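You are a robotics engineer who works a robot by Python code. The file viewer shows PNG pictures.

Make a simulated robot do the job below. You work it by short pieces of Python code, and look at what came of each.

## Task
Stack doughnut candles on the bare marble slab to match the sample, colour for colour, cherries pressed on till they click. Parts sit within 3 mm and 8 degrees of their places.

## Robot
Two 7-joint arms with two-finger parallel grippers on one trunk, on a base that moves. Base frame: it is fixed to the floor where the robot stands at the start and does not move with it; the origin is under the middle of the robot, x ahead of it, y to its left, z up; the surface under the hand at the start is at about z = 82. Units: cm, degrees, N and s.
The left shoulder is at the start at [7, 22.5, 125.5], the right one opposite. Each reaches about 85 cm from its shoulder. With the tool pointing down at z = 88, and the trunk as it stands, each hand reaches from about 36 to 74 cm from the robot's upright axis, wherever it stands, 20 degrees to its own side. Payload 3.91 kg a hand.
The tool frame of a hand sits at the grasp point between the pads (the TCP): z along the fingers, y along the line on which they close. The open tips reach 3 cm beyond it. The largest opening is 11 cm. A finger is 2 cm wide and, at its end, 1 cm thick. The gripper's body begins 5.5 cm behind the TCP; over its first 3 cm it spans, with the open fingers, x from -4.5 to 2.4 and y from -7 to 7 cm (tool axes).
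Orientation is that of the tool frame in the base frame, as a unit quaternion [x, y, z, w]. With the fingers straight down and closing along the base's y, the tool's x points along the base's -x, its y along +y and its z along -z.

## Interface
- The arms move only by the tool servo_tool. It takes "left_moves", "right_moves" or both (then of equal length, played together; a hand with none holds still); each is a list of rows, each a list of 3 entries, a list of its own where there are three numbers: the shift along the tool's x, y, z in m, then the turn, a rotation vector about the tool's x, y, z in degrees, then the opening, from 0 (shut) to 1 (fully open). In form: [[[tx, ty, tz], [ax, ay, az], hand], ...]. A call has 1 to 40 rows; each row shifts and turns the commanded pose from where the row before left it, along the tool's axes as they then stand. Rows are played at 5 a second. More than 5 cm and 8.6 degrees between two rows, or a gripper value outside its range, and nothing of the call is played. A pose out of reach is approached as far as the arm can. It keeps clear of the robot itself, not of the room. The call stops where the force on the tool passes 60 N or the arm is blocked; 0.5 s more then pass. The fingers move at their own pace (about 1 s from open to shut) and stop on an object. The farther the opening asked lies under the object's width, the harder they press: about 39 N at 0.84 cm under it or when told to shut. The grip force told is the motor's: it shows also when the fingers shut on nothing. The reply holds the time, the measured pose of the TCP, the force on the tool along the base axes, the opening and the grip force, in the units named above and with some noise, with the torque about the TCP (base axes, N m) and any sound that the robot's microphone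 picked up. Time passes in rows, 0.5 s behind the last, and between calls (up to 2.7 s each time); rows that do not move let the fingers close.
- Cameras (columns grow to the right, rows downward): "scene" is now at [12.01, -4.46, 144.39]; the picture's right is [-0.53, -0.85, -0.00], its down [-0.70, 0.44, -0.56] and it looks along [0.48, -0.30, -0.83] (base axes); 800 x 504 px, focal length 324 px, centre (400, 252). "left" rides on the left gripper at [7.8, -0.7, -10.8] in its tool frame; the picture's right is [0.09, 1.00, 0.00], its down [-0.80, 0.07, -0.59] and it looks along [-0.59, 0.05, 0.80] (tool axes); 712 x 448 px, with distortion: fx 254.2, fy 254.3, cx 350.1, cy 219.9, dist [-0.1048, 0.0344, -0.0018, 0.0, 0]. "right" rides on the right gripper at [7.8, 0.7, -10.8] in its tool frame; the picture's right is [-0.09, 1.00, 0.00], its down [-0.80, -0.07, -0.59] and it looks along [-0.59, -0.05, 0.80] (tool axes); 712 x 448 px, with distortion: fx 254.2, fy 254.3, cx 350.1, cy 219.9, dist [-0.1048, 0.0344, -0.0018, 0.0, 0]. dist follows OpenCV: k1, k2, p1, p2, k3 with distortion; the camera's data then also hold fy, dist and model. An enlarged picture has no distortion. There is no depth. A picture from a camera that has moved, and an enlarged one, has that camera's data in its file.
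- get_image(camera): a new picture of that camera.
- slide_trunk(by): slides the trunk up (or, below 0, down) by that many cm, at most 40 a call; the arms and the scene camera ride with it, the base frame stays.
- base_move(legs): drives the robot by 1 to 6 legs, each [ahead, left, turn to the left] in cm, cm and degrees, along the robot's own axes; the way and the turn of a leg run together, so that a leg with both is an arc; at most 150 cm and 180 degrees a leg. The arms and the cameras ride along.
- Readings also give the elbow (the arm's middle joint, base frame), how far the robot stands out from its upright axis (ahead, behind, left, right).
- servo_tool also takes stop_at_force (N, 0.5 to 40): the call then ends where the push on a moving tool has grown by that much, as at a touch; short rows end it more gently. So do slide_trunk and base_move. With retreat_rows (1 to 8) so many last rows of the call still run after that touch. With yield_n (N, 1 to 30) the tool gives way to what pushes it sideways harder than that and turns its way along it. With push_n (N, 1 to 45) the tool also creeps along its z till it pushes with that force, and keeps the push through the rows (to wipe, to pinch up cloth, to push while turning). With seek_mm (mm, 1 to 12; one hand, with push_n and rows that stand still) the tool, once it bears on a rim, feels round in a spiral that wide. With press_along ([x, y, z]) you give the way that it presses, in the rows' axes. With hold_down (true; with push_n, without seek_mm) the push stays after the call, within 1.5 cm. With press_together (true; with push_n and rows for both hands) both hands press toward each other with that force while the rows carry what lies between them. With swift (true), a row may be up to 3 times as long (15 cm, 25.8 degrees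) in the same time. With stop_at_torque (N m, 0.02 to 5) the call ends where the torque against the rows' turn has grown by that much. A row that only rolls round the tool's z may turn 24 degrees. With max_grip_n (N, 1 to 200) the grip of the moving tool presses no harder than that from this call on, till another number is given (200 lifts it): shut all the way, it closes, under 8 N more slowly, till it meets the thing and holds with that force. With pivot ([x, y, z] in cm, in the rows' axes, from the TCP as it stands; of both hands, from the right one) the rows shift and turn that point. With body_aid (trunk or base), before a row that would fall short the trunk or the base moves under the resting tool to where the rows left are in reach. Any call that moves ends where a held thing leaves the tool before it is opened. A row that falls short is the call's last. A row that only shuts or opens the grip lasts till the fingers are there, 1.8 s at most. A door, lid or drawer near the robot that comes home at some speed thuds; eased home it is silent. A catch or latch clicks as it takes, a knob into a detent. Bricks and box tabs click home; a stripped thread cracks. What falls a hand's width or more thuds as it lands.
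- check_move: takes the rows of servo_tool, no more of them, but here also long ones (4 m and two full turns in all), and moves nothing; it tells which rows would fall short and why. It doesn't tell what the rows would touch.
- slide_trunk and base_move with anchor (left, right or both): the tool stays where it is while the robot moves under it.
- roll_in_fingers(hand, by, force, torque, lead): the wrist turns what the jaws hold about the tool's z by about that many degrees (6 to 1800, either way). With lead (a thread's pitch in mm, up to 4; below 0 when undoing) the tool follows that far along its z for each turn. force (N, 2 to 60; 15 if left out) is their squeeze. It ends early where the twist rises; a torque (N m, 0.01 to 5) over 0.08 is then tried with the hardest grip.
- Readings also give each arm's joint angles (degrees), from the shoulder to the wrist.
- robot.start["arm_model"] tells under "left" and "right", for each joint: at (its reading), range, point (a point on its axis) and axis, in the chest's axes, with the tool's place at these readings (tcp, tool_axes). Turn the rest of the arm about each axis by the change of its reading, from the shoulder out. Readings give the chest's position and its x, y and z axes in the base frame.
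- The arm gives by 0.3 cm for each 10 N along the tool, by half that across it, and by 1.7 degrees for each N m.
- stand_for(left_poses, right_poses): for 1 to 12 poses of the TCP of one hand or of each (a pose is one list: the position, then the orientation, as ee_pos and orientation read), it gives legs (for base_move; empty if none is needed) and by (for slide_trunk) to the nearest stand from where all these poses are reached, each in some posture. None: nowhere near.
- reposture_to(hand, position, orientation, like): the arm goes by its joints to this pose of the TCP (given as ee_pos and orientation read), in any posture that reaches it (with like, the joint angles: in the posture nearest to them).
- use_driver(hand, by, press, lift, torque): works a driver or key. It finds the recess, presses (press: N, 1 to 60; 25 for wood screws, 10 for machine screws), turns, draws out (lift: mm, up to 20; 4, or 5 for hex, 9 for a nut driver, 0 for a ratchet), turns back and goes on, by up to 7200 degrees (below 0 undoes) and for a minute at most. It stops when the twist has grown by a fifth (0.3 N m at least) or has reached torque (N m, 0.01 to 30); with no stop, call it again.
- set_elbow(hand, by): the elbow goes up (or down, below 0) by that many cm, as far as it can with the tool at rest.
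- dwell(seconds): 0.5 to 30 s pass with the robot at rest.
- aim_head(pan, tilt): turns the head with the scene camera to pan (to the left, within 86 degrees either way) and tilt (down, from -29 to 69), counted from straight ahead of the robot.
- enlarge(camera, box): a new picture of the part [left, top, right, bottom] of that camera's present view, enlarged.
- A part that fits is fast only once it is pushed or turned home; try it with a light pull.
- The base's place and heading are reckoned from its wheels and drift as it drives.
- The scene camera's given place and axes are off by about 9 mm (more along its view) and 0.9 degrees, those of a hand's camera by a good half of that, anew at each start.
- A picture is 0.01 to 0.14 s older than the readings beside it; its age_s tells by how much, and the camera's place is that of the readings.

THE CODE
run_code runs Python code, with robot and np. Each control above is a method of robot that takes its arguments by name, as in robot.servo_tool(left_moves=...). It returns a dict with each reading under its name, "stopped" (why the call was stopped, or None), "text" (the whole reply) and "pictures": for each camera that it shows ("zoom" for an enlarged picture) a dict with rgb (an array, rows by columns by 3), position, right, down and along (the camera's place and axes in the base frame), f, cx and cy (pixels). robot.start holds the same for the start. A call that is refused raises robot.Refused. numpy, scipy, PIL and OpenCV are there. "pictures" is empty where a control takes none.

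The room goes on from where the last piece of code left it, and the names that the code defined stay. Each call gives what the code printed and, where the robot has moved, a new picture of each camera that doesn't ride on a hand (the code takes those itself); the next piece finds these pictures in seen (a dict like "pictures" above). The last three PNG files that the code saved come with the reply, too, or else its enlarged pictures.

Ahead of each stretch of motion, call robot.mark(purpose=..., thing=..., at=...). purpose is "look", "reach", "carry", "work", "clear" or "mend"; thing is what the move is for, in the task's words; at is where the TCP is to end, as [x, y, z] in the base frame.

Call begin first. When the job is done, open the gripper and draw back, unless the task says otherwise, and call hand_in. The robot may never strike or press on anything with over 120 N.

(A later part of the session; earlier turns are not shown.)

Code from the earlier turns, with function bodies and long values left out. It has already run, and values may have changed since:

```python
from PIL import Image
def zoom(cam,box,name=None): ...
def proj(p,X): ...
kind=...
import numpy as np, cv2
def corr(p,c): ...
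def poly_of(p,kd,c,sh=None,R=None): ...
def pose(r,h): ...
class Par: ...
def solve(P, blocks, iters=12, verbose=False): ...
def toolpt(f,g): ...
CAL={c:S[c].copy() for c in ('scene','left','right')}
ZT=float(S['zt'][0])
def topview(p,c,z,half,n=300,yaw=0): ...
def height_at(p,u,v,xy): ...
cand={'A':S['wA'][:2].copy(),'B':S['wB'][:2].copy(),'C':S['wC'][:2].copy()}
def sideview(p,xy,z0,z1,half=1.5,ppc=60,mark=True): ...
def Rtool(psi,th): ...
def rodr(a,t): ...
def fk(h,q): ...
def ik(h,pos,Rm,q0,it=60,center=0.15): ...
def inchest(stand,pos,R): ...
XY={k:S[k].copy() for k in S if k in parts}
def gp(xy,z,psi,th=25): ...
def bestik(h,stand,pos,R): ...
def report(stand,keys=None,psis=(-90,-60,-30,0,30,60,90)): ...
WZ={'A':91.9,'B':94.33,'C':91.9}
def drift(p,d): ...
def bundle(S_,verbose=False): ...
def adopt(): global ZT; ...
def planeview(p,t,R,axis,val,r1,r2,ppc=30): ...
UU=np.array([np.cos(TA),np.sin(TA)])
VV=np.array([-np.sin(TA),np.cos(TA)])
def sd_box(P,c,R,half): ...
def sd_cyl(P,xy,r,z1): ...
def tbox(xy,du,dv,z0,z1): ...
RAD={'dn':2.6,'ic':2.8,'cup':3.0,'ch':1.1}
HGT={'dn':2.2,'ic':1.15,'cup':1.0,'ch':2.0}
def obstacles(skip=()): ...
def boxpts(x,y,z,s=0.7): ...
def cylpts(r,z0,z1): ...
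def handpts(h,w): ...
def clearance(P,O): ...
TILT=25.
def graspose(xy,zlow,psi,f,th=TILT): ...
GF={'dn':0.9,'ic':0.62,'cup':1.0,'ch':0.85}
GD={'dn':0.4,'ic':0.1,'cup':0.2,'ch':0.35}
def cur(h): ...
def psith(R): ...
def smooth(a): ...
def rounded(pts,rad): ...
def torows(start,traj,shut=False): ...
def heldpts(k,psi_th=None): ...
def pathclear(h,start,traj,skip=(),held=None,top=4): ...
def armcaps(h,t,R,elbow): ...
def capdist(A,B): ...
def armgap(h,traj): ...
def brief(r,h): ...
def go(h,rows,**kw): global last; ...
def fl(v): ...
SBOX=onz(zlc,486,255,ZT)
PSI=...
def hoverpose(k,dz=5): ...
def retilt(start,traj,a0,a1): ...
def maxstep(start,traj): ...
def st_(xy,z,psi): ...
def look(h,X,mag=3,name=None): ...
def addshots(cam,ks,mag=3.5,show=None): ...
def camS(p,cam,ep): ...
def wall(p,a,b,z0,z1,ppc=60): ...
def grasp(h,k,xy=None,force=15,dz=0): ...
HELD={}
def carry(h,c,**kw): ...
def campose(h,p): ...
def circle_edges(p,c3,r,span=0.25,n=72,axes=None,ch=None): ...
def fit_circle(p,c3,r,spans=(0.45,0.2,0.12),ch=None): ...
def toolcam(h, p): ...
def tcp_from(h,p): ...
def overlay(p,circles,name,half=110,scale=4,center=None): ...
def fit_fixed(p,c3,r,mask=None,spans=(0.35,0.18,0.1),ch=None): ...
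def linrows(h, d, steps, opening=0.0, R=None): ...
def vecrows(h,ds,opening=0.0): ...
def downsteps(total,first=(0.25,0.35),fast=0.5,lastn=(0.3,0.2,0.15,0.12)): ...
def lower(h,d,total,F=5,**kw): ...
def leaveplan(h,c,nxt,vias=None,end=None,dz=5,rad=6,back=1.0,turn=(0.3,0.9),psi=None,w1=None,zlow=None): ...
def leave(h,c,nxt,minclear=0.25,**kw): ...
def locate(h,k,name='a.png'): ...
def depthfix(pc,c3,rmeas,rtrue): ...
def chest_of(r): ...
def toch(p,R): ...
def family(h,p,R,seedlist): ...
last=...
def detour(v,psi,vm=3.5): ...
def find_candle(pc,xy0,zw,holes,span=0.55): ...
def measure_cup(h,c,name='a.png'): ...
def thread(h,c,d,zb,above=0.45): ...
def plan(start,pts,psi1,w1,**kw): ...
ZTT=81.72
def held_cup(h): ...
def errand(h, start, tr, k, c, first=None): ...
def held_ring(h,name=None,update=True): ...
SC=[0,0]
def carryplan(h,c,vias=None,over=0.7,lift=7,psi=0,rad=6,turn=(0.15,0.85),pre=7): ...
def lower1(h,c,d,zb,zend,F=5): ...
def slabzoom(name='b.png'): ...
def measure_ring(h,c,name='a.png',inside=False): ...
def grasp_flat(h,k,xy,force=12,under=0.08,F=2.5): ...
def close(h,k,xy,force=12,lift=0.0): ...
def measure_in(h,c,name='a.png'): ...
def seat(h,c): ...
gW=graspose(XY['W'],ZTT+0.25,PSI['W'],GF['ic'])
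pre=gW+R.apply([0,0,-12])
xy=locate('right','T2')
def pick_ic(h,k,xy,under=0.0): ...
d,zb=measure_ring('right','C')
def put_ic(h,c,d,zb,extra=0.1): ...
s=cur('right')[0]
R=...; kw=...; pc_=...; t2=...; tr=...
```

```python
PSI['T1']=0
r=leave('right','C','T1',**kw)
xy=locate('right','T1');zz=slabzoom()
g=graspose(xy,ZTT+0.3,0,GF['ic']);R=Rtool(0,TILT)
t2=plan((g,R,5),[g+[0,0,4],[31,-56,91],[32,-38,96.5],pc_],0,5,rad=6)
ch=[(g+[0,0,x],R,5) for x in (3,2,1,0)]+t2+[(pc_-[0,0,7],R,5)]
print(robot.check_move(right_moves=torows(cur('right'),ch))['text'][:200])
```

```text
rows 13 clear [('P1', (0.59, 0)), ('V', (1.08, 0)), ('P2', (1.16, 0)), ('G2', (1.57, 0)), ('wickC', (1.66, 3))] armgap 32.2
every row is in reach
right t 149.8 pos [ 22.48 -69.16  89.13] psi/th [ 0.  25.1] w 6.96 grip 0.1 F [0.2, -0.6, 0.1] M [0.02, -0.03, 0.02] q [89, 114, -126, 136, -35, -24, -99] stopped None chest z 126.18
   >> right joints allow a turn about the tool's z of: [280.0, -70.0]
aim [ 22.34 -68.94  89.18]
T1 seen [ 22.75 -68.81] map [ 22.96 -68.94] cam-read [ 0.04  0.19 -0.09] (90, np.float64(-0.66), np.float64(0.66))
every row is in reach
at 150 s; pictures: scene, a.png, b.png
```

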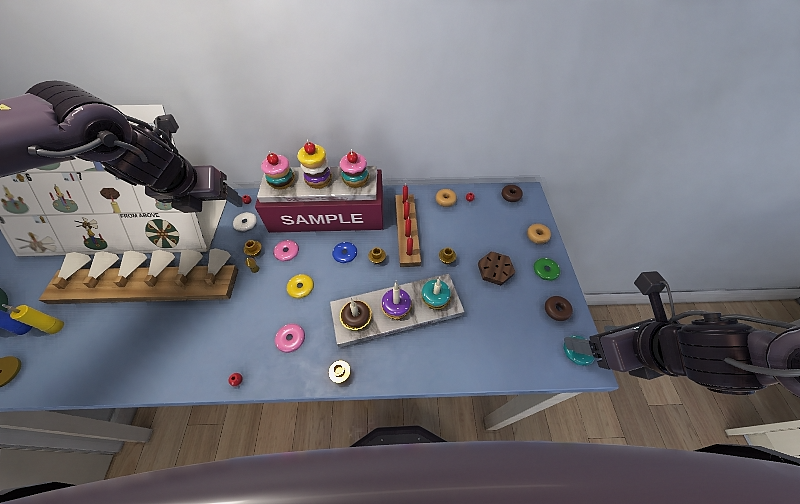

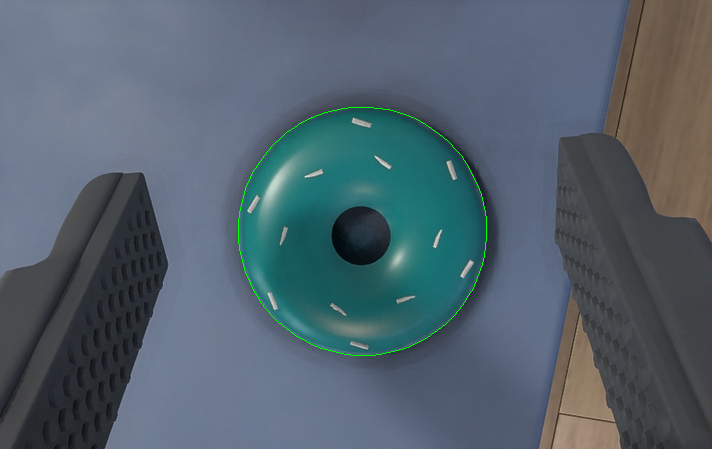

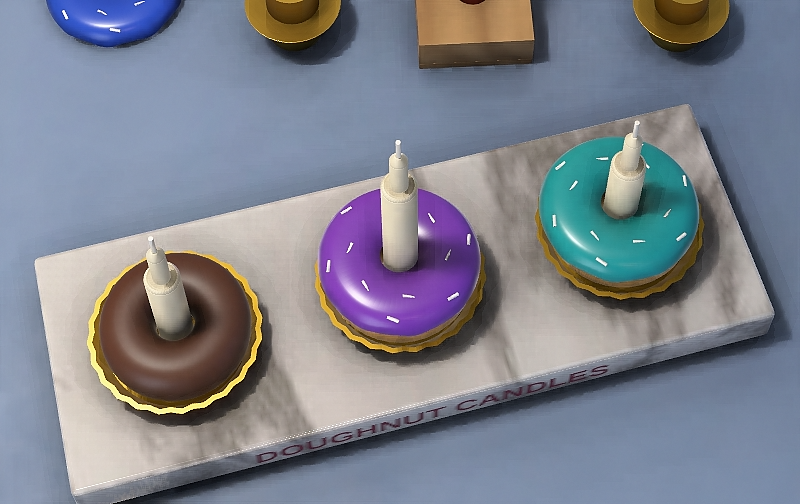

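```python
pick_ic('right','T1',xy)
s=cur('right')[0]
r=carry('right','A',vias=[s+[0,0,4],[31,-56,91.5],[33,-34,97.8]])
d,zb=measure_ring('right','A')
```

```text
clear [('C1', (5.19, 11)), ('slab', (17.59, 6)), ('rrack', (30.02, 0)), ('wall', (39.62, 0))]
right t 152.6 pos [ 21.97 -69.09  85.16] psi/th [ 0.1 25.1] w 6.96 grip 0.1 F [0.1, 0.6, -0.7] M [0.01, 0.0, 0.03] q [74, 106, -123, 132, -19, -24, -101] stopped stopped in row 12 (right hand): the force on the tool changed by as much as was asked; the commanded pose now lies on the row's line, as far along as the tool got chest z 125.86
   >> right joints allow a turn about the tool's z of: [280.0, -70.0]
   >> stopped in row 12 (right hand): the force on the tool changed by as much as was asked; the commanded pose now lies on the row's line, as far along as the tool got
aim [ 22.08 -69.    84.84] low corner 82.04
right t 154.6 pos [ 21.98 -68.98  85.18] psi/th [ 0.2 25.1] w 5.48 grip 10.6 F [0.4, 0.0, 1.7] M [0.04, 0.03, 0.02] q [73, 106, -123, 132, -19, -24, -101] stopped None chest z 125.87
   >> right joints allow a turn about the tool's z of: [280.0, -70.0]
 ring: hole [ 22.749 -68.963  82.411] 0.656 0.002 outer [ 22.745 -68.966  82.061] 2.811 0.0025 pred [ 22.64 -69.05  81.76] hole-outer [0.004 0.003]
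rows 16 clear [('wickA', (1.07, 15)), ('neckA', (1.87, 15)), ('wickB', (2.41, 13)), ('neckB', (2.48, 13))] armgap 18.8
every row is in reach
right t 158.8 pos [ 38.61 -30.13  95.75] psi/th [-0.  25.2] w 5.5 grip 9.6 F [0.3, -0.8, 0.1] M [-0.04, 0.01, -0.01] q [105, -3, -112, 113, -69, -20, 12] stopped None chest z 126.22
   >> right joints allow a turn about the tool's z of: [160.0, -150.0]
aim [ 38.61 -30.2   95.95]
 ring: hole [ 39.449 -29.977  92.979] 0.652 0.0019 outer [ 39.445 -29.999  92.629] 2.798 0.0094 pred [ 39.43 -29.99  92.33] hole-outer [0.004 0.022]
axis [ 39.449 -29.976] 0.654 0.0012 candle [ 39.463 -30.054] 14.8 6.0 cam-read [-0.01  0.1   0.04] offset [ 0.014 -0.078] bottom z 92.31
at 159 s; pictures: scene, c.png, b.png, a.png
```

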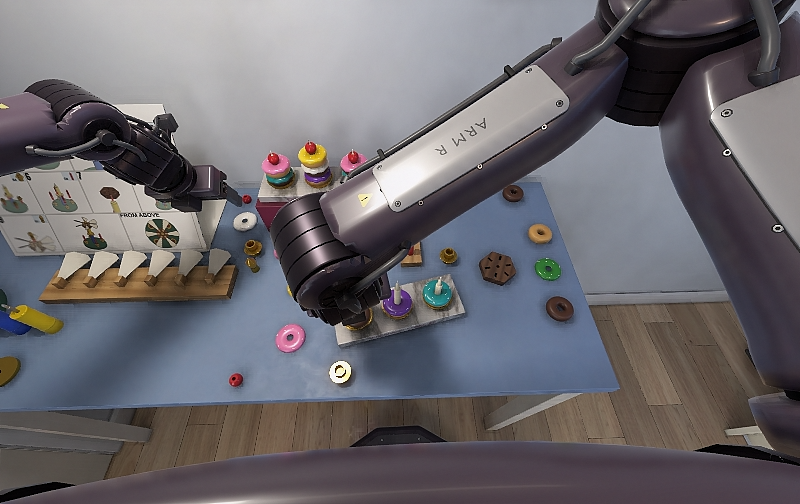

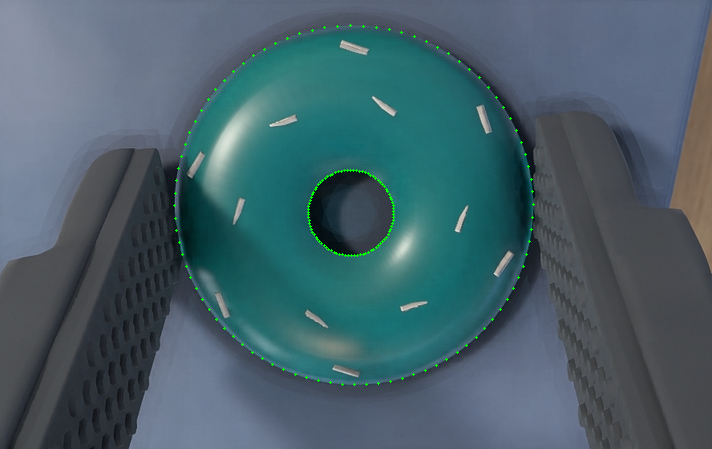

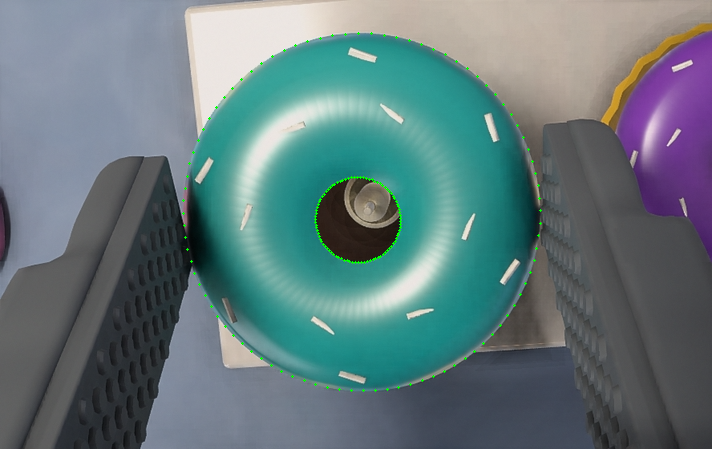

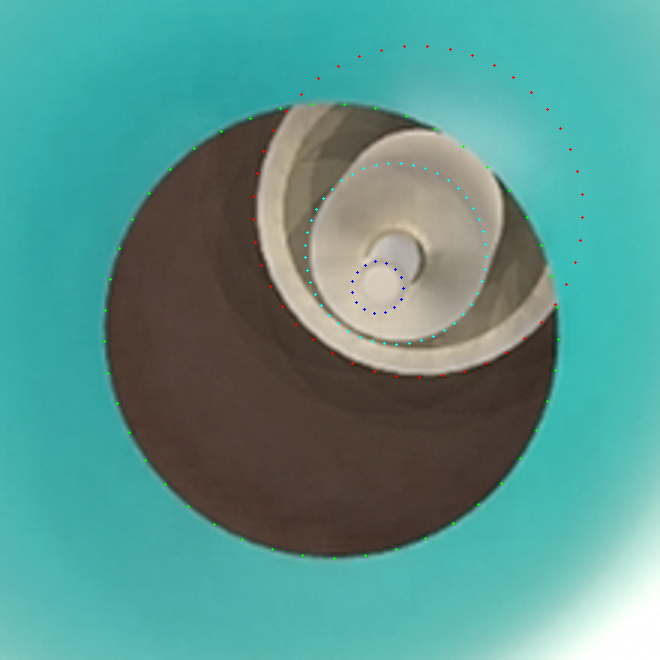

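```python
r=put_ic('right','A',d,zb)
GD['dn']=0.55;GF['dn']=0.85
s=cur('right')[0];PSI['C1']=0
kw=dict(vias=[[s[0]-3,s[1],95.5],[32,-42,94.5],[31,-58,92]],dz=4.5)
rows,p,ck,tr=leaveplan('right','A','C1',**kw)
g=graspose(XY['C1'],ZTT+0.5,0,GF['dn']);R=Rtool(0,TILT);pc_=graspose(cand['B'],WZ['B']+1.2,0,GF['dn'])
t2=plan((g,R,5),[g+[0,0,5],[36,-57,94],[37.5,-44,100.3],pc_],0,5,rad=6)
ch=tr+[(g+[0,0,2],R,5),(g,R,5)]+t2+[(pc_-[0,0,7],R,5)]
print(len(ch),robot.check_move(right_moves=torows(cur('right'),ch))['text'][:200])
```

```text
right t 160.0 pos [ 38.51 -30.2   92.35] psi/th [ 0.1 25.2] w 5.5 grip 9.9 F [-0.2, -0.2, -0.2] M [-0.02, 0.01, -0.02] q [101, -4, -116, 111, -66, -24, 11] stopped None chest z 126.22
   >> right joints allow a turn about the tool's z of: [170.0, -120.0]
hole shift [0.    0.002] 71 candle [ 39.382 -30.115] 18.8 8.5 cam-read [0.07 0.01 0.12] offset [-0.046  0.02 ] bottom z 88.95
seat 85.32
right t 163.0 pos [ 38.45 -30.09  88.98] psi/th [ 0.1 25.1] w 5.5 grip 9.5 F [-0.1, 0.3, 1.3] M [0.02, 0.02, -0.02] q [97, -6, -121, 107, -62, -27, 9] stopped stopped in row 11 (right hand): the force on the tool changed by as much as was asked; the commanded pose now lies on the row's line, as far along as the tool got chest z 126.43
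   >> right joints allow a turn about the tool's z of: [180.0, -90.0]
   >> stopped in row 11 (right hand): the force on the tool changed by as much as was asked; the commanded pose now lies on the row's line, as far along as the tool got
bottom now [ 39.3  -30.02  85.52]
rows 16 clear [('C3', (0.71, 0)), ('V', (1.25, 0)), ('P2', (1.33, 0)), ('G3', (1.69, 0)), ('G1', (1.92, 0))] armgap 19.7
every row is in reach
31 every row is in reach
at 163 s; pictures: scene, a.png, c.png
```

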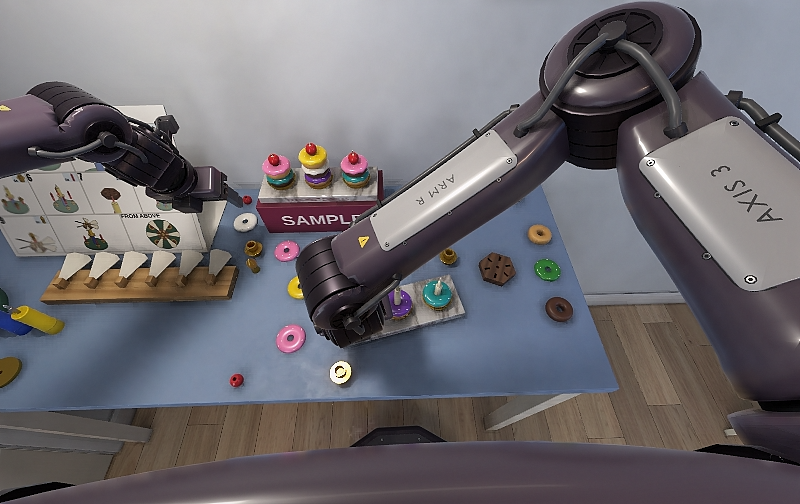

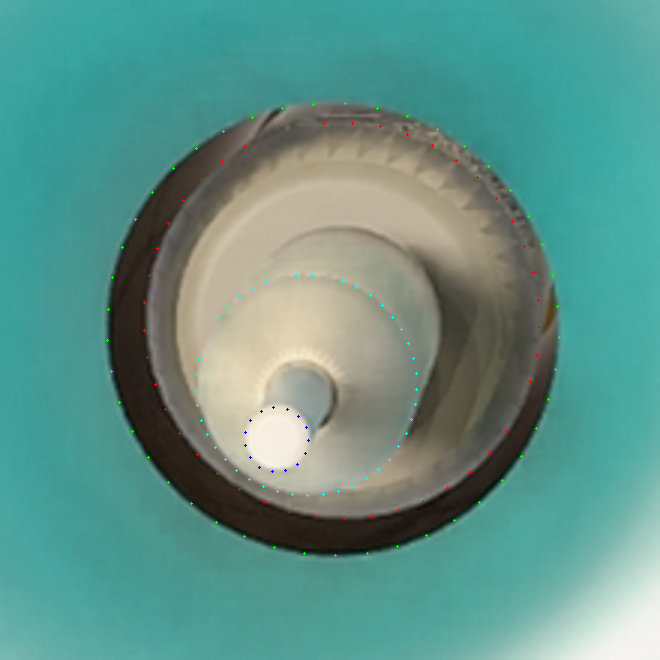

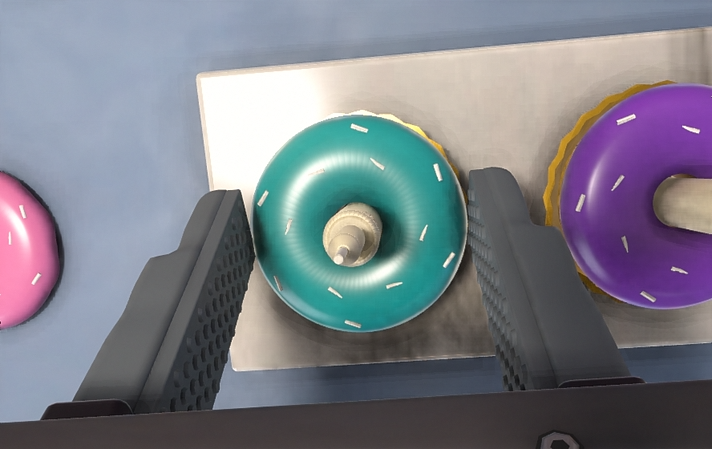

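```python
def selfclear(h,c,tr):
    k=HELD[h]['k'];t,R,w=cur(h);hb=t+R.apply(HELD[h]['base']);O={k:('c',hb[:2],RAD[kind[k]],hb[2]+HGT[kind[k]])}
    return round(min(min(clearance(p+Rr.apply(handpts(h,ww)),O).values(),default=9) for p,Rr,ww in tr[:5]),2)
print(selfclear('right','A',tr));assert selfclear('right','A',tr)>0.25
r=leave('right','A','C1',**kw)
xy=locate('right','C1','c.png')
r=grasp('right','C1',xy);assert 4.8<r['right_width']<5.3
held_ring('right')
s=cur('right')[0]
r=carry('right','B',vias=[s+[0,0,5],[36,-57,94],[37.5,-44,100.3]])
d,zb=measure_ring('right','B')
```

```text
0.35
rows 16 clear [('C3', (0.71, 0)), ('V', (1.25, 0)), ('P2', (1.33, 0)), ('G3', (1.69, 0)), ('G1', (1.92, 0))] armgap 19.7
every row is in reach
right t 167.2 pos [ 30.48 -69.41  90.32] psi/th [ 0.  25.1] w 6.76 grip 0.2 F [-0.5, -0.6, 0.1] M [0.0, -0.02, -0.02] q [94, 96, -122, 128, -41, -23, -83] stopped None chest z 126.23
   >> right joints allow a turn about the tool's z of: [250.0, -90.0]
aim [ 30.44 -69.16  90.13]
C1 seen [ 31.   -69.25] map [ 31.29 -69.16] cam-read [-0.07 -0.08 -0.02] (90, np.float64(-0.26), np.float64(0.26))
clear [('green', (5.24, 5)), ('hexa', (6.97, 3)), ('slab', (14.11, 5)), ('rrack', (24.36, 3))]
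right t 170.8 pos [ 30.19 -68.96  85.27] psi/th [ 0. 25.] w 5.08 grip 12.0 F [-0.6, -0.1, 1.7] M [-0.01, -0.02, 0.0] q [87, 89, -127, 123, -28, -25, -86] stopped None chest z 126.24
   >> right joints allow a turn about the tool's z of: [250.0, -80.0]
aim [ 30.22 -69.17  85.39]
 ring: hole [ 31.182 -68.954  82.944] 0.64 0.0064 outer [ 31.151 -68.926  82.944] 2.57 0.0094 pred [ 31.21 -69.16  81.87] hole-outer [ 0.031 -0.028]
rows 13 clear [('wickB', (0.76, 11)), ('neckB', (1.54, 12)), ('wickC', (2.41, 8)), ('neckC', (3.18, 7))] armgap 24.3
every row is in reach
right t 174.5 pos [ 38.54 -38.17  98.46] psi/th [ 0.2 24.7] w 5.08 grip 12.2 F [-0.7, -0.3, -0.5] M [0.03, -0.02, 0.02] q [106, 17, -109, 125, -71, -20, 4] stopped None chest z 125.42
   >> right joints allow a turn about the tool's z of: [170.0, -190.0]
aim [ 38.57 -38.16  98.46]
 ring: hole [ 39.46  -38.151  95.75 ] 0.649 0.0053 outer [ 39.424 -38.132  95.75 ] 2.583 0.0058 pred [ 39.46 -38.16  94.68] hole-outer [ 0.036 -0.019]
axis [ 39.441 -38.142] 0.649 0.0026 candle [ 39.43  -38.068] 18.8 7.1 cam-read [ 0.09  0.01 -0.23] offset [-0.011  0.073] bottom z 94.79
at 174 s; pictures: scene, c.png, b.png, a.png
```

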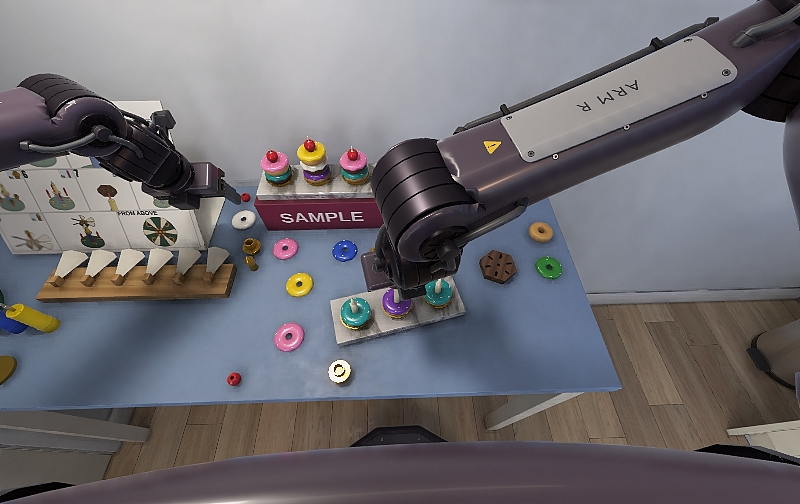

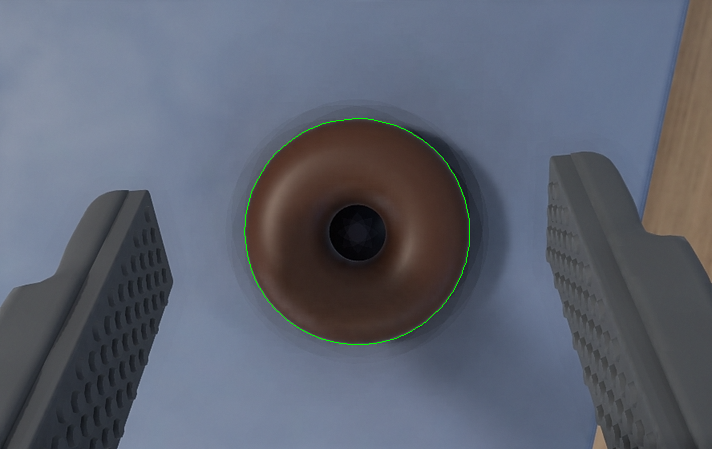

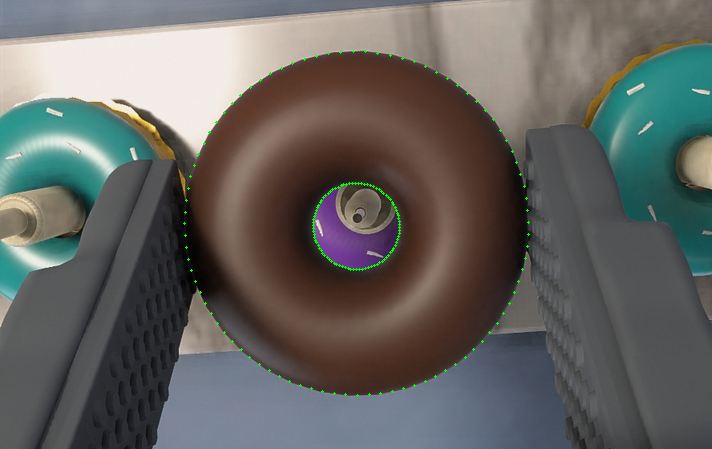

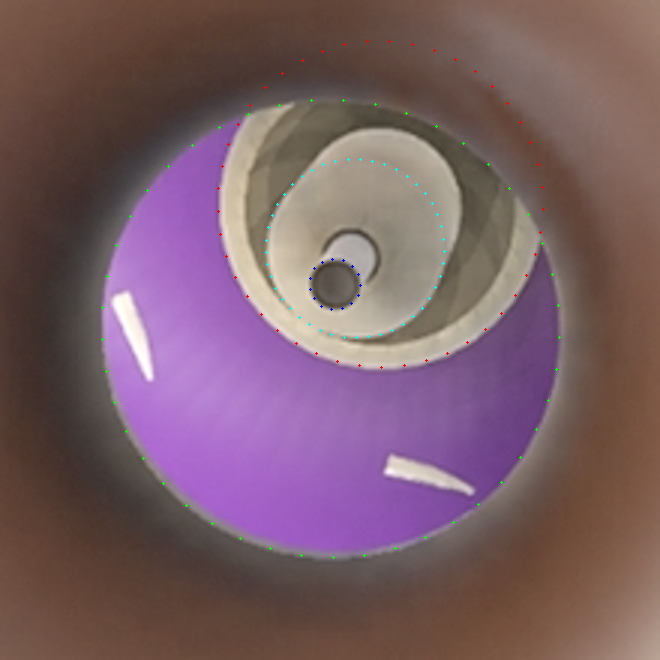

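```python
r=lower1('right','B',d+[0,-0.03],zb,seat('right','B')+0.05)
kw=dict(zlow=WZ['B']+1.3,back=1.0,dz=4.5)
rows,p,ck,tr=leaveplan('right','B','P4',**kw);print(selfclear('right','B',tr));errand('right',cur('right'),tr,'P4','A')
```

```text
right t 178.6 pos [ 38.55 -38.25  90.  ] psi/th [ 0.2 24.7] w 5.08 grip 11.9 F [-1.3, 0.7, -0.2] M [0.0, 0.0, -0.02] q [96, 14, -118, 118, -63, -32, -2] stopped None chest z 125.42
   >> right joints allow a turn about the tool's z of: [180.0, -190.0]
bottom now [ 39.36 -38.23  86.45] aimed 86.47
rows 17 clear [('V', (1.15, 0)), ('P2', (1.31, 0)), ('wickB', (1.4, 4)), ('T2', (1.61, 0)), ('P1', (1.75, 0))] armgap 25.2
every row is in reach
0.49
errand P4 16 36 every row is in reach
at 179 s; pictures: scene, c.png
```

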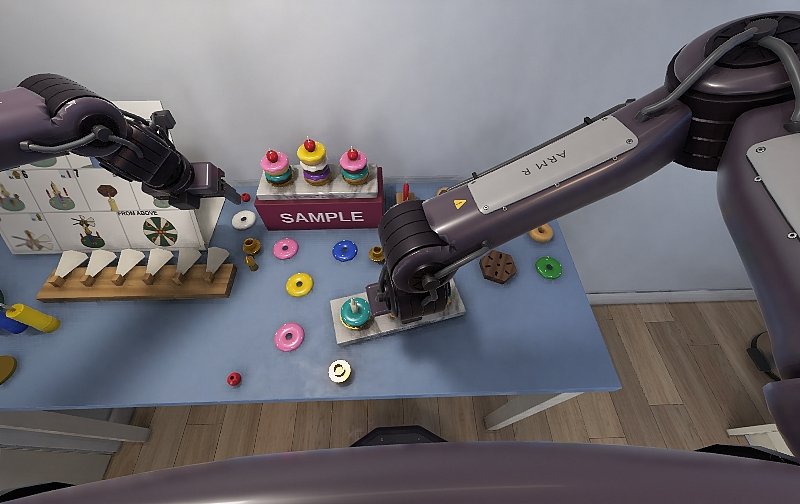

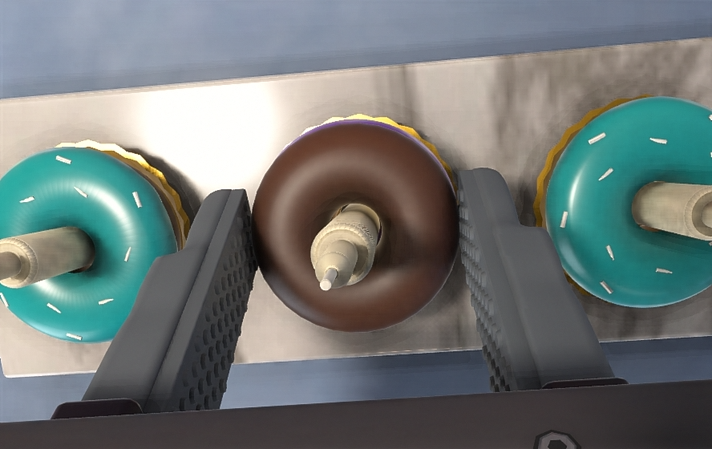

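```python
r=leave('right','B','P4',**kw)
xy=locate('right','P4','b.png');zz=slabzoom('c.png')
r=grasp('right','P4',xy);assert 4.8<r['right_width']<5.3
held_ring('right')
s=cur('right')[0]
r=carry('right','A',vias=[s+[0,0,7],[44,-50,99.5],[41,-34,100.2]])
d,zb=measure_ring('right','A')
```

```text
rows 17 clear [('V', (1.15, 0)), ('P2', (1.31, 0)), ('wickB', (1.4, 4)), ('T2', (1.61, 0)), ('P1', (1.75, 0))] armgap 25.2
every row is in reach
right t 183.6 pos [ 48.17 -74.58  90.38] psi/th [-0.1 25.1] w 6.8 grip 0.0 F [0.7, -0.2, -0.8] M [0.02, -0.04, 0.0] q [99, 63, -122, 94, -41, -6, -73] stopped None chest z 125.33
   >> right joints allow a turn about the tool's z of: [260.0, -100.0]
aim [ 48.27 -74.57  90.13]
P4 seen [ 48.96 -74.6 ] map [ 49.12 -74.57] cam-read [0.15 0.   0.12] (90, np.float64(0.29), np.float64(0.29))
clear [('green', (4.13, 5)), ('wall', (13.33, 0)), ('slab', (19.07, 5)), ('rrack', (22.61, 5))]
right t 186.9 pos [ 48.07 -74.59  85.29] psi/th [-0.1 25.1] w 5.03 grip 13.2 F [-0.2, 0.2, -0.2] M [-0.04, 0.02, 0.0] q [91, 60, -123, 90, -34, -7, -74] stopped None chest z 125.33
   >> right joints allow a turn about the tool's z of: [260.0, -100.0]
aim [ 47.95 -74.6   85.39]
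 ring: hole [ 48.944 -74.551  82.798] 0.645 0.005 outer [ 48.906 -74.527  82.798] 2.62 0.0027 pred [ 48.76 -74.57  81.73] hole-outer [ 0.038 -0.024]
rows 17 clear [('wickA', (0.84, 16)), ('neckA', (1.55, 16)), ('wickB', (1.63, 13)), ('neckB', (2.36, 13))] armgap 18.6
every row is in reach
right t 191.4 pos [ 38.34 -30.25  96.33] psi/th [-0.2 25.1] w 5.03 grip 13.8 F [-0.1, 1.1, -1.2] M [-0.03, -0.03, 0.03] q [106, -2, -110, 114, -70, -18, 13] stopped None chest z 125.24
   >> right joints allow a turn about the tool's z of: [160.0, -160.0]
aim [ 38.53 -30.17  96.06]
 ring: hole [ 39.248 -30.103  93.676] 0.646 0.0053 outer [ 39.207 -30.075  93.676] 2.614 0.0028 pred [ 39.25 -30.1   92.61] hole-outer [ 0.042 -0.027]
axis [ 39.227 -30.087] 0.648 0.0043 candle [ 39.384 -30.1  ] 19.1 6.5 cam-read [-0.01  0.15 -0.15] offset [ 0.157 -0.012] bottom z 92.68
at 191 s; pictures: scene, c.png, b.png, a.png
```

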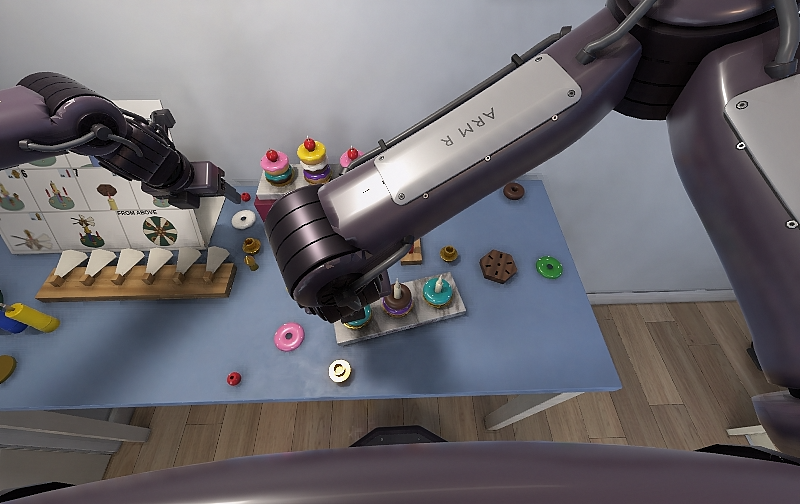

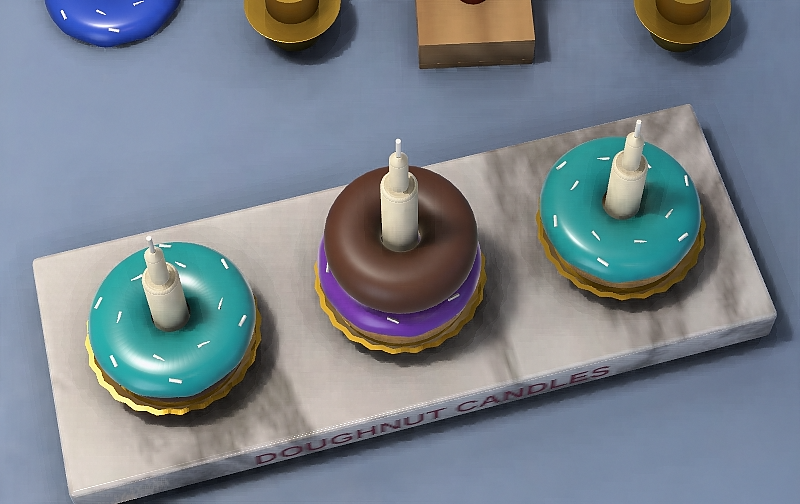

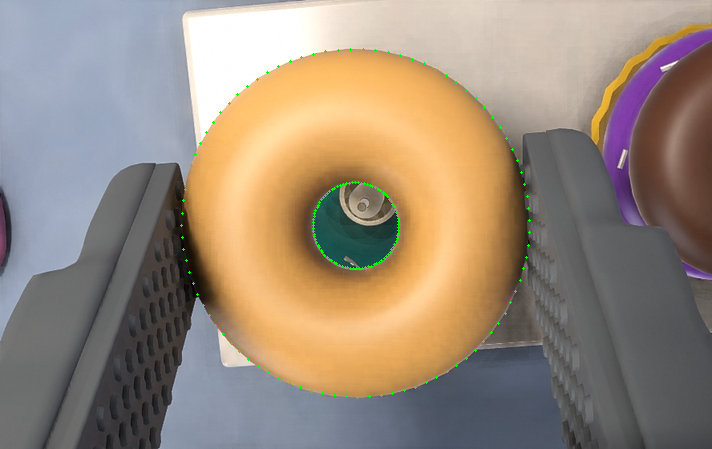

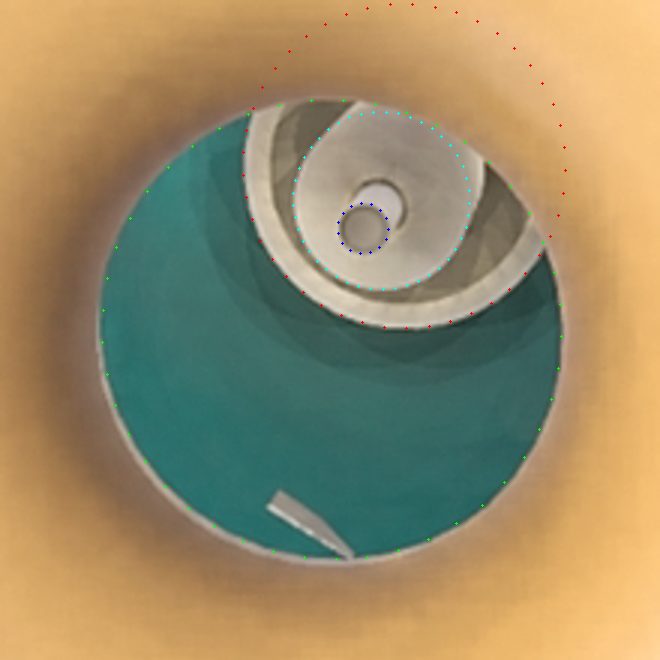

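```python
r=lower1('right','A',d,zb,seat('right','A')-0.03)
s=cur('right')[0];PSI['C2']=-13
kw=dict(vias=[[s[0]-0.5,s[1],100.6],[47,-48,99],[59,-69,95]],dz=4.5)
rows,p,ck,tr=leaveplan('right','A','C2',**kw);print(selfclear('right','A',tr));errand('right',cur('right'),tr,'C2','C')
```

```text
right t 194.6 pos [ 38.57 -30.18  89.83] psi/th [-0.3 25. ] w 5.03 grip 13.9 F [-1.6, 1.6, 1.1] M [0.03, 0.05, 0.02] q [99, -5, -118, 109, -64, -26, 10] stopped None chest z 125.25
   >> right joints allow a turn about the tool's z of: [170.0, -110.0]
bottom now [ 39.45 -30.17  86.26] aimed 86.39
rows 20 clear [('wall', (0.71, 18)), ('T1', (0.99, 0)), ('C3', (1.15, 0)), ('C1', (1.24, 0)), ('V', (1.54, 0))] armgap 18.5
every row is in reach
0.48
errand C2 19 37 every row is in reach
at 195 s; pictures: scene, c.png
```

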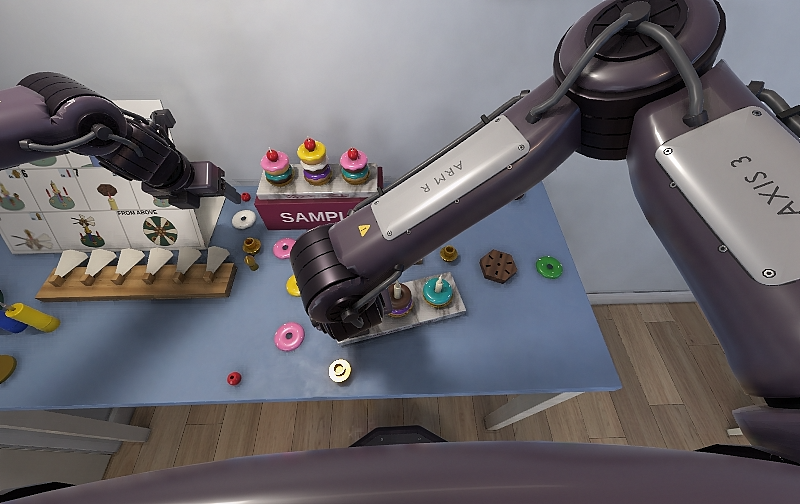

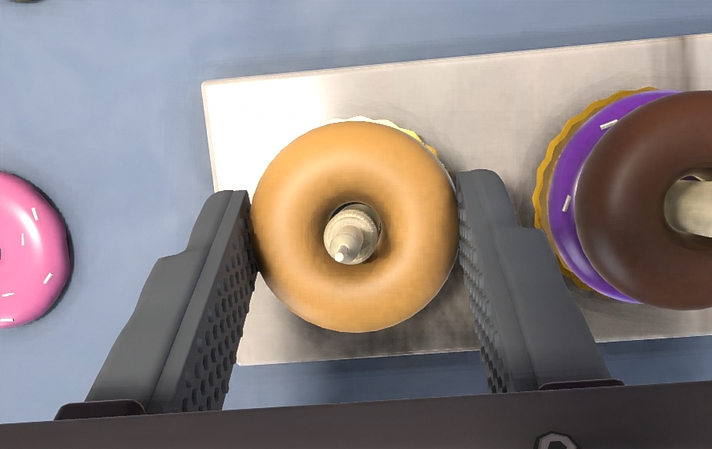

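```python
r=leave('right','A','C2',**kw)
xy=locate('right','C2','b.png');zz=slabzoom('c.png')
r=grasp('right','C2',xy);assert 4.8<r['right_width']<5.3
held_ring('right')
r=carry('right','C')
d,zb=measure_ring('right','C')
```

```text
rows 20 clear [('wall', (0.71, 18)), ('T1', (0.99, 0)), ('C3', (1.15, 0)), ('C1', (1.24, 0)), ('V', (1.54, 0))] armgap 18.5
every row is in reach
right t 200.0 pos [ 61.87 -74.16  89.97] psi/th [-12.8  25.1] w 6.78 grip 0.1 F [0.1, -0.3, -0.6] M [0.03, -0.02, 0.0] q [93, 34, -123, 60, -41, 4, -56] stopped None chest z 125.81
   >> right joints allow a turn about the tool's z of: [360.0, -130.0]
aim [ 61.67 -74.16  90.13]
C2 seen [ 62.2  -74.39] map [ 62.49 -74.35] cam-read [-0.02  0.01  0.05] (90, np.float64(0.36), np.float64(0.36))
clear [('wall', (0.59, 0)), ('H1', (4.89, 4)), ('hexa', (11.77, 4)), ('green', (12.91, 4))]
right t 202.8 pos [ 61.54 -74.23  85.33] psi/th [-13.   24.9] w 4.91 grip 15.3 F [-0.9, 0.1, 0.5] M [0.02, 0.0, 0.02] q [87, 32, -124, 55, -37, 3, -57] stopped None chest z 125.81
   >> right joints allow a turn about the tool's z of: [360.0, -130.0]
aim [ 61.39 -74.2   85.39]
 ring: hole [ 62.398 -74.348  82.746] 0.638 0.0036 outer [ 62.363 -74.329  82.746] 2.592 0.0077 pred [ 62.23 -74.31  81.68] hole-outer [ 0.035 -0.019]
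rows 14 clear [('wall', (0.8, 0)), ('wickC', (0.83, 12)), ('neckC', (1.59, 13)), ('stemC', (3.44, 13))] armgap 31.5
every row is in reach
right t 205.9 pos [ 38.37 -46.13  96.21] psi/th [ 0.  24.8] w 4.89 grip 14.6 F [0.9, 1.1, 0.0] M [0.0, 0.02, -0.03] q [106, 34, -117, 130, -64, -25, -11] stopped None chest z 125.47
   >> right joints allow a turn about the tool's z of: [190.0, -170.0]
aim [ 38.54 -46.17  96.09]
 ring: hole [ 39.192 -46.114  93.731] 0.651 0.0037 outer [ 39.155 -46.089  93.731] 2.589 0.0075 pred [ 39.19 -46.12  92.66] hole-outer [ 0.037 -0.025]
axis [ 39.172 -46.101] 0.651 0.0025 candle [ 39.324 -46.247] 17.7 5.9 cam-read [-0.03  0.01  0.06] offset [ 0.152 -0.146] bottom z 92.63
at 206 s; pictures: scene, c.png, b.png, a.png
```

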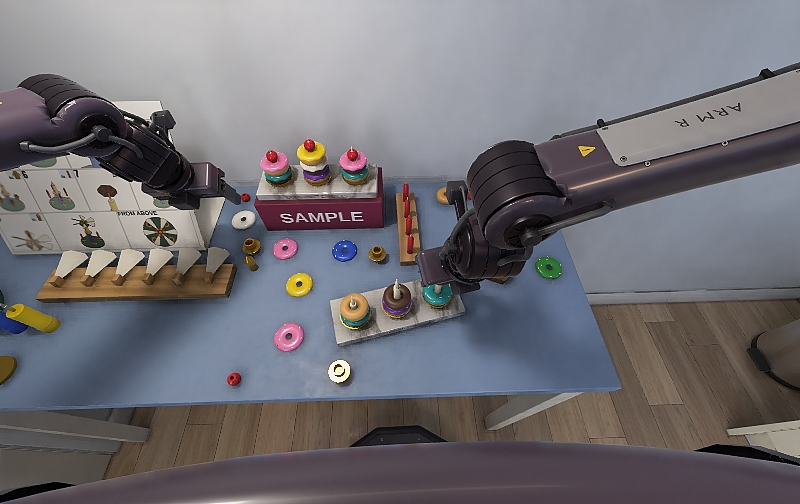

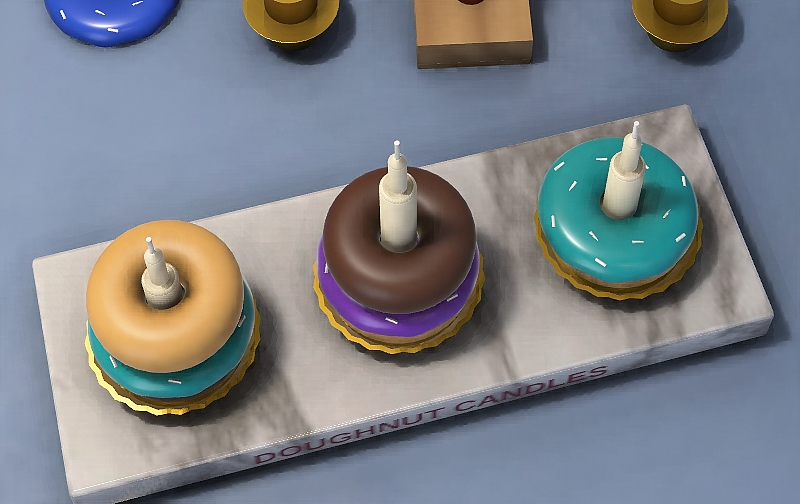

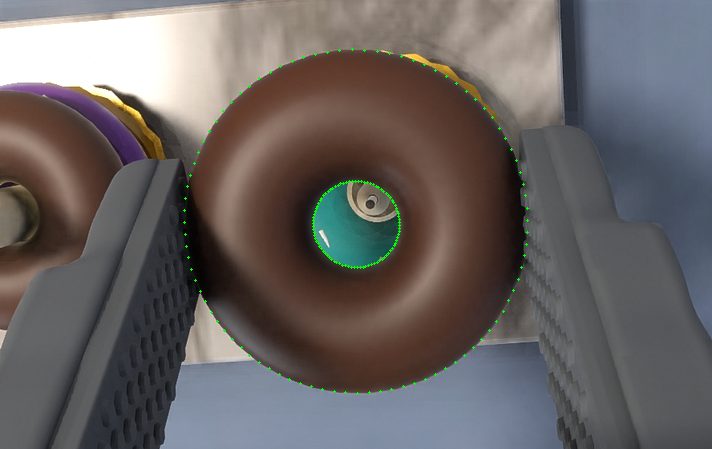

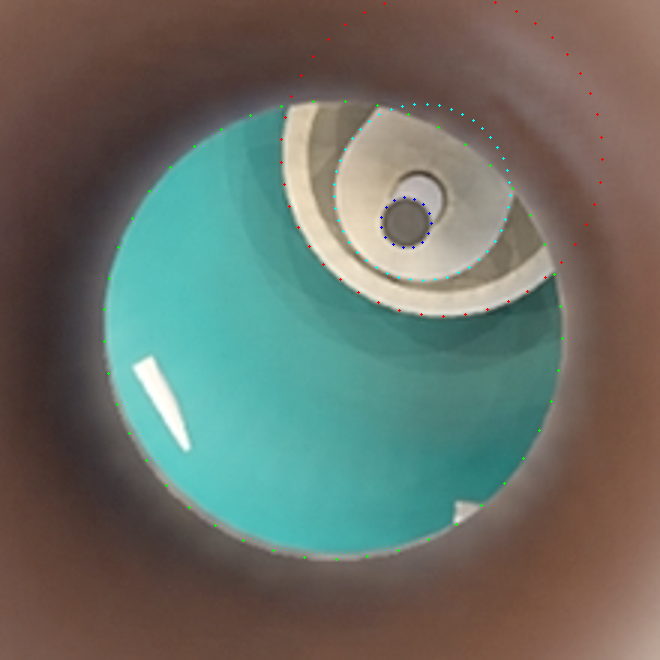

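```python
r=lower1('right','C',d+[-0.02,0],zb,seat('right','C')-0.03)
s=cur('right')[0];PSI['P3']=30
kw=dict(vias=[[s[0]-0.5,s[1],97.8],[59,-58,96]],dz=5)
rows,p,ck,tr=leaveplan('right','C','P3',**kw);print(selfclear('right','C',tr));errand('right',cur('right'),tr,'P3','B')
```

```text
right t 210.0 pos [ 38.52 -46.13  90.04] psi/th [ 0.  24.8] w 4.89 grip 15.6 F [-0.2, 0.8, 1.4] M [0.03, -0.03, -0.01] q [98, 32, -123, 124, -55, -33, -18] stopped None chest z 125.34
   >> right joints allow a turn about the tool's z of: [200.0, -170.0]
bottom now [ 39.36 -46.11  86.43] aimed 86.39
rows 14 clear [('wall', (1.04, 12)), ('T2', (1.22, 0)), ('C1', (1.3, 0)), ('P1', (1.38, 0)), ('V', (1.71, 0))] armgap 32.1
every row is in reach
0.48
errand P3 13 31 every row is in reach
at 210 s; pictures: scene, c.png
```

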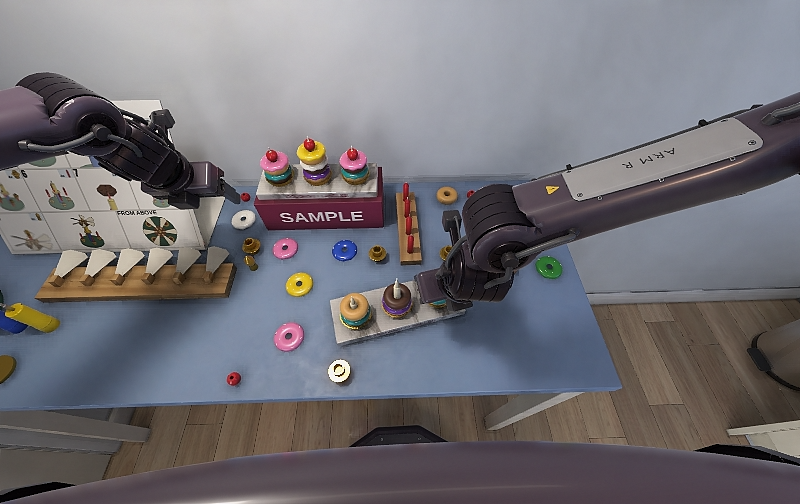

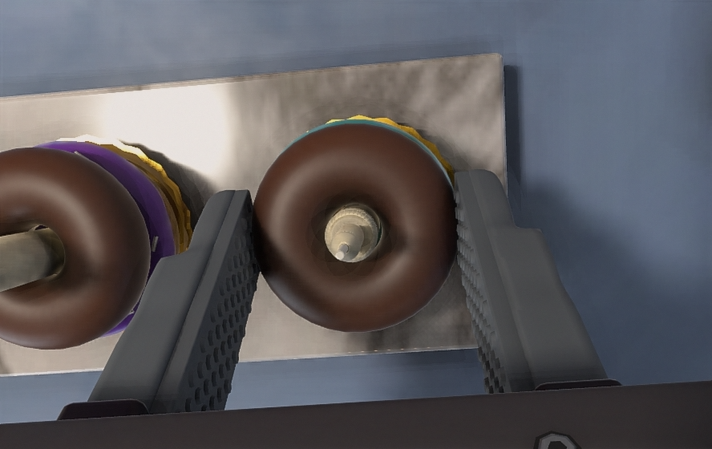

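```python
r=leave('right','C','P3',**kw)
Lw=robot.get_image(camera='left')['pictures']['left'];pc=corr(Lw,CAL['left']);t_,R_=tcp_from('left',Lw);print(t_,last['left_ee_pos'])
zg=zoom('left',[170,10,530,236]);pc=corr(zg,CAL['left']);im=zg['rgb'].astype('uint8').copy()
def drawline(im,pc,a,b,col=(255,0,0)):
    for q in proj(pc,np.linspace(a,b,60)):
        if np.isfinite(q).all() and abs(q).max()<5000: cv2.circle(im,tuple(int(x) for x in q),1,col,-1)
a=np.array([64.5,-0.67,ZT]);b=np.array([77.6,-3.95,109.0]);drawline(im,pc,a,a+(b-a)*0.8)
s0=np.array([*SBOX[:2],ZT]);u3=np.array([*UU,0]);v3=np.array([*VV,0])
for p0,p1 in ((s0,s0+u3*11),(s0,s0+[0,0,8.9]),(s0+[0,0,8.9],s0+u3*11+[0,0,8.9]),(s0+[0,0,8.9],s0-v3*10+[0,0,8.9])): drawline(im,pc,p0,p1,(0,255,0))
Image.fromarray(cv2.resize(im,None,fx=1.6,fy=1.6)).save('b.png')
xy=locate('left','W');print(xy)
```

```text
rows 14 clear [('wall', (1.04, 12)), ('T2', (1.22, 0)), ('C1', (1.3, 0)), ('P1', (1.38, 0)), ('V', (1.71, 0))] armgap 32.1
every row is in reach
right t 213.8 pos [ 64.81 -58.17  90.69] psi/th [29.7 24.9] w 6.76 grip 0.0 F [0.7, 0.4, 0.2] M [-0.02, -0.03, -0.02] q [94, 22, -124, 59, -36, 18, -84] stopped None chest z 125.41
   >> right joints allow a turn about the tool's z of: [360.0, -100.0]
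aim [ 64.65 -58.15  90.63]
[65.7496618  -7.75904467 95.88393517] [65.78, -7.84, 96.05]
W seen [71.07 -8.91] map [71.23 -8.78] cam-read [-0.03  0.08 -0.17] (90, np.float64(-1.1), np.float64(1.1))
[71.10384379 -8.99527419]
at 214 s; pictures: scene, b.png, a.png
```

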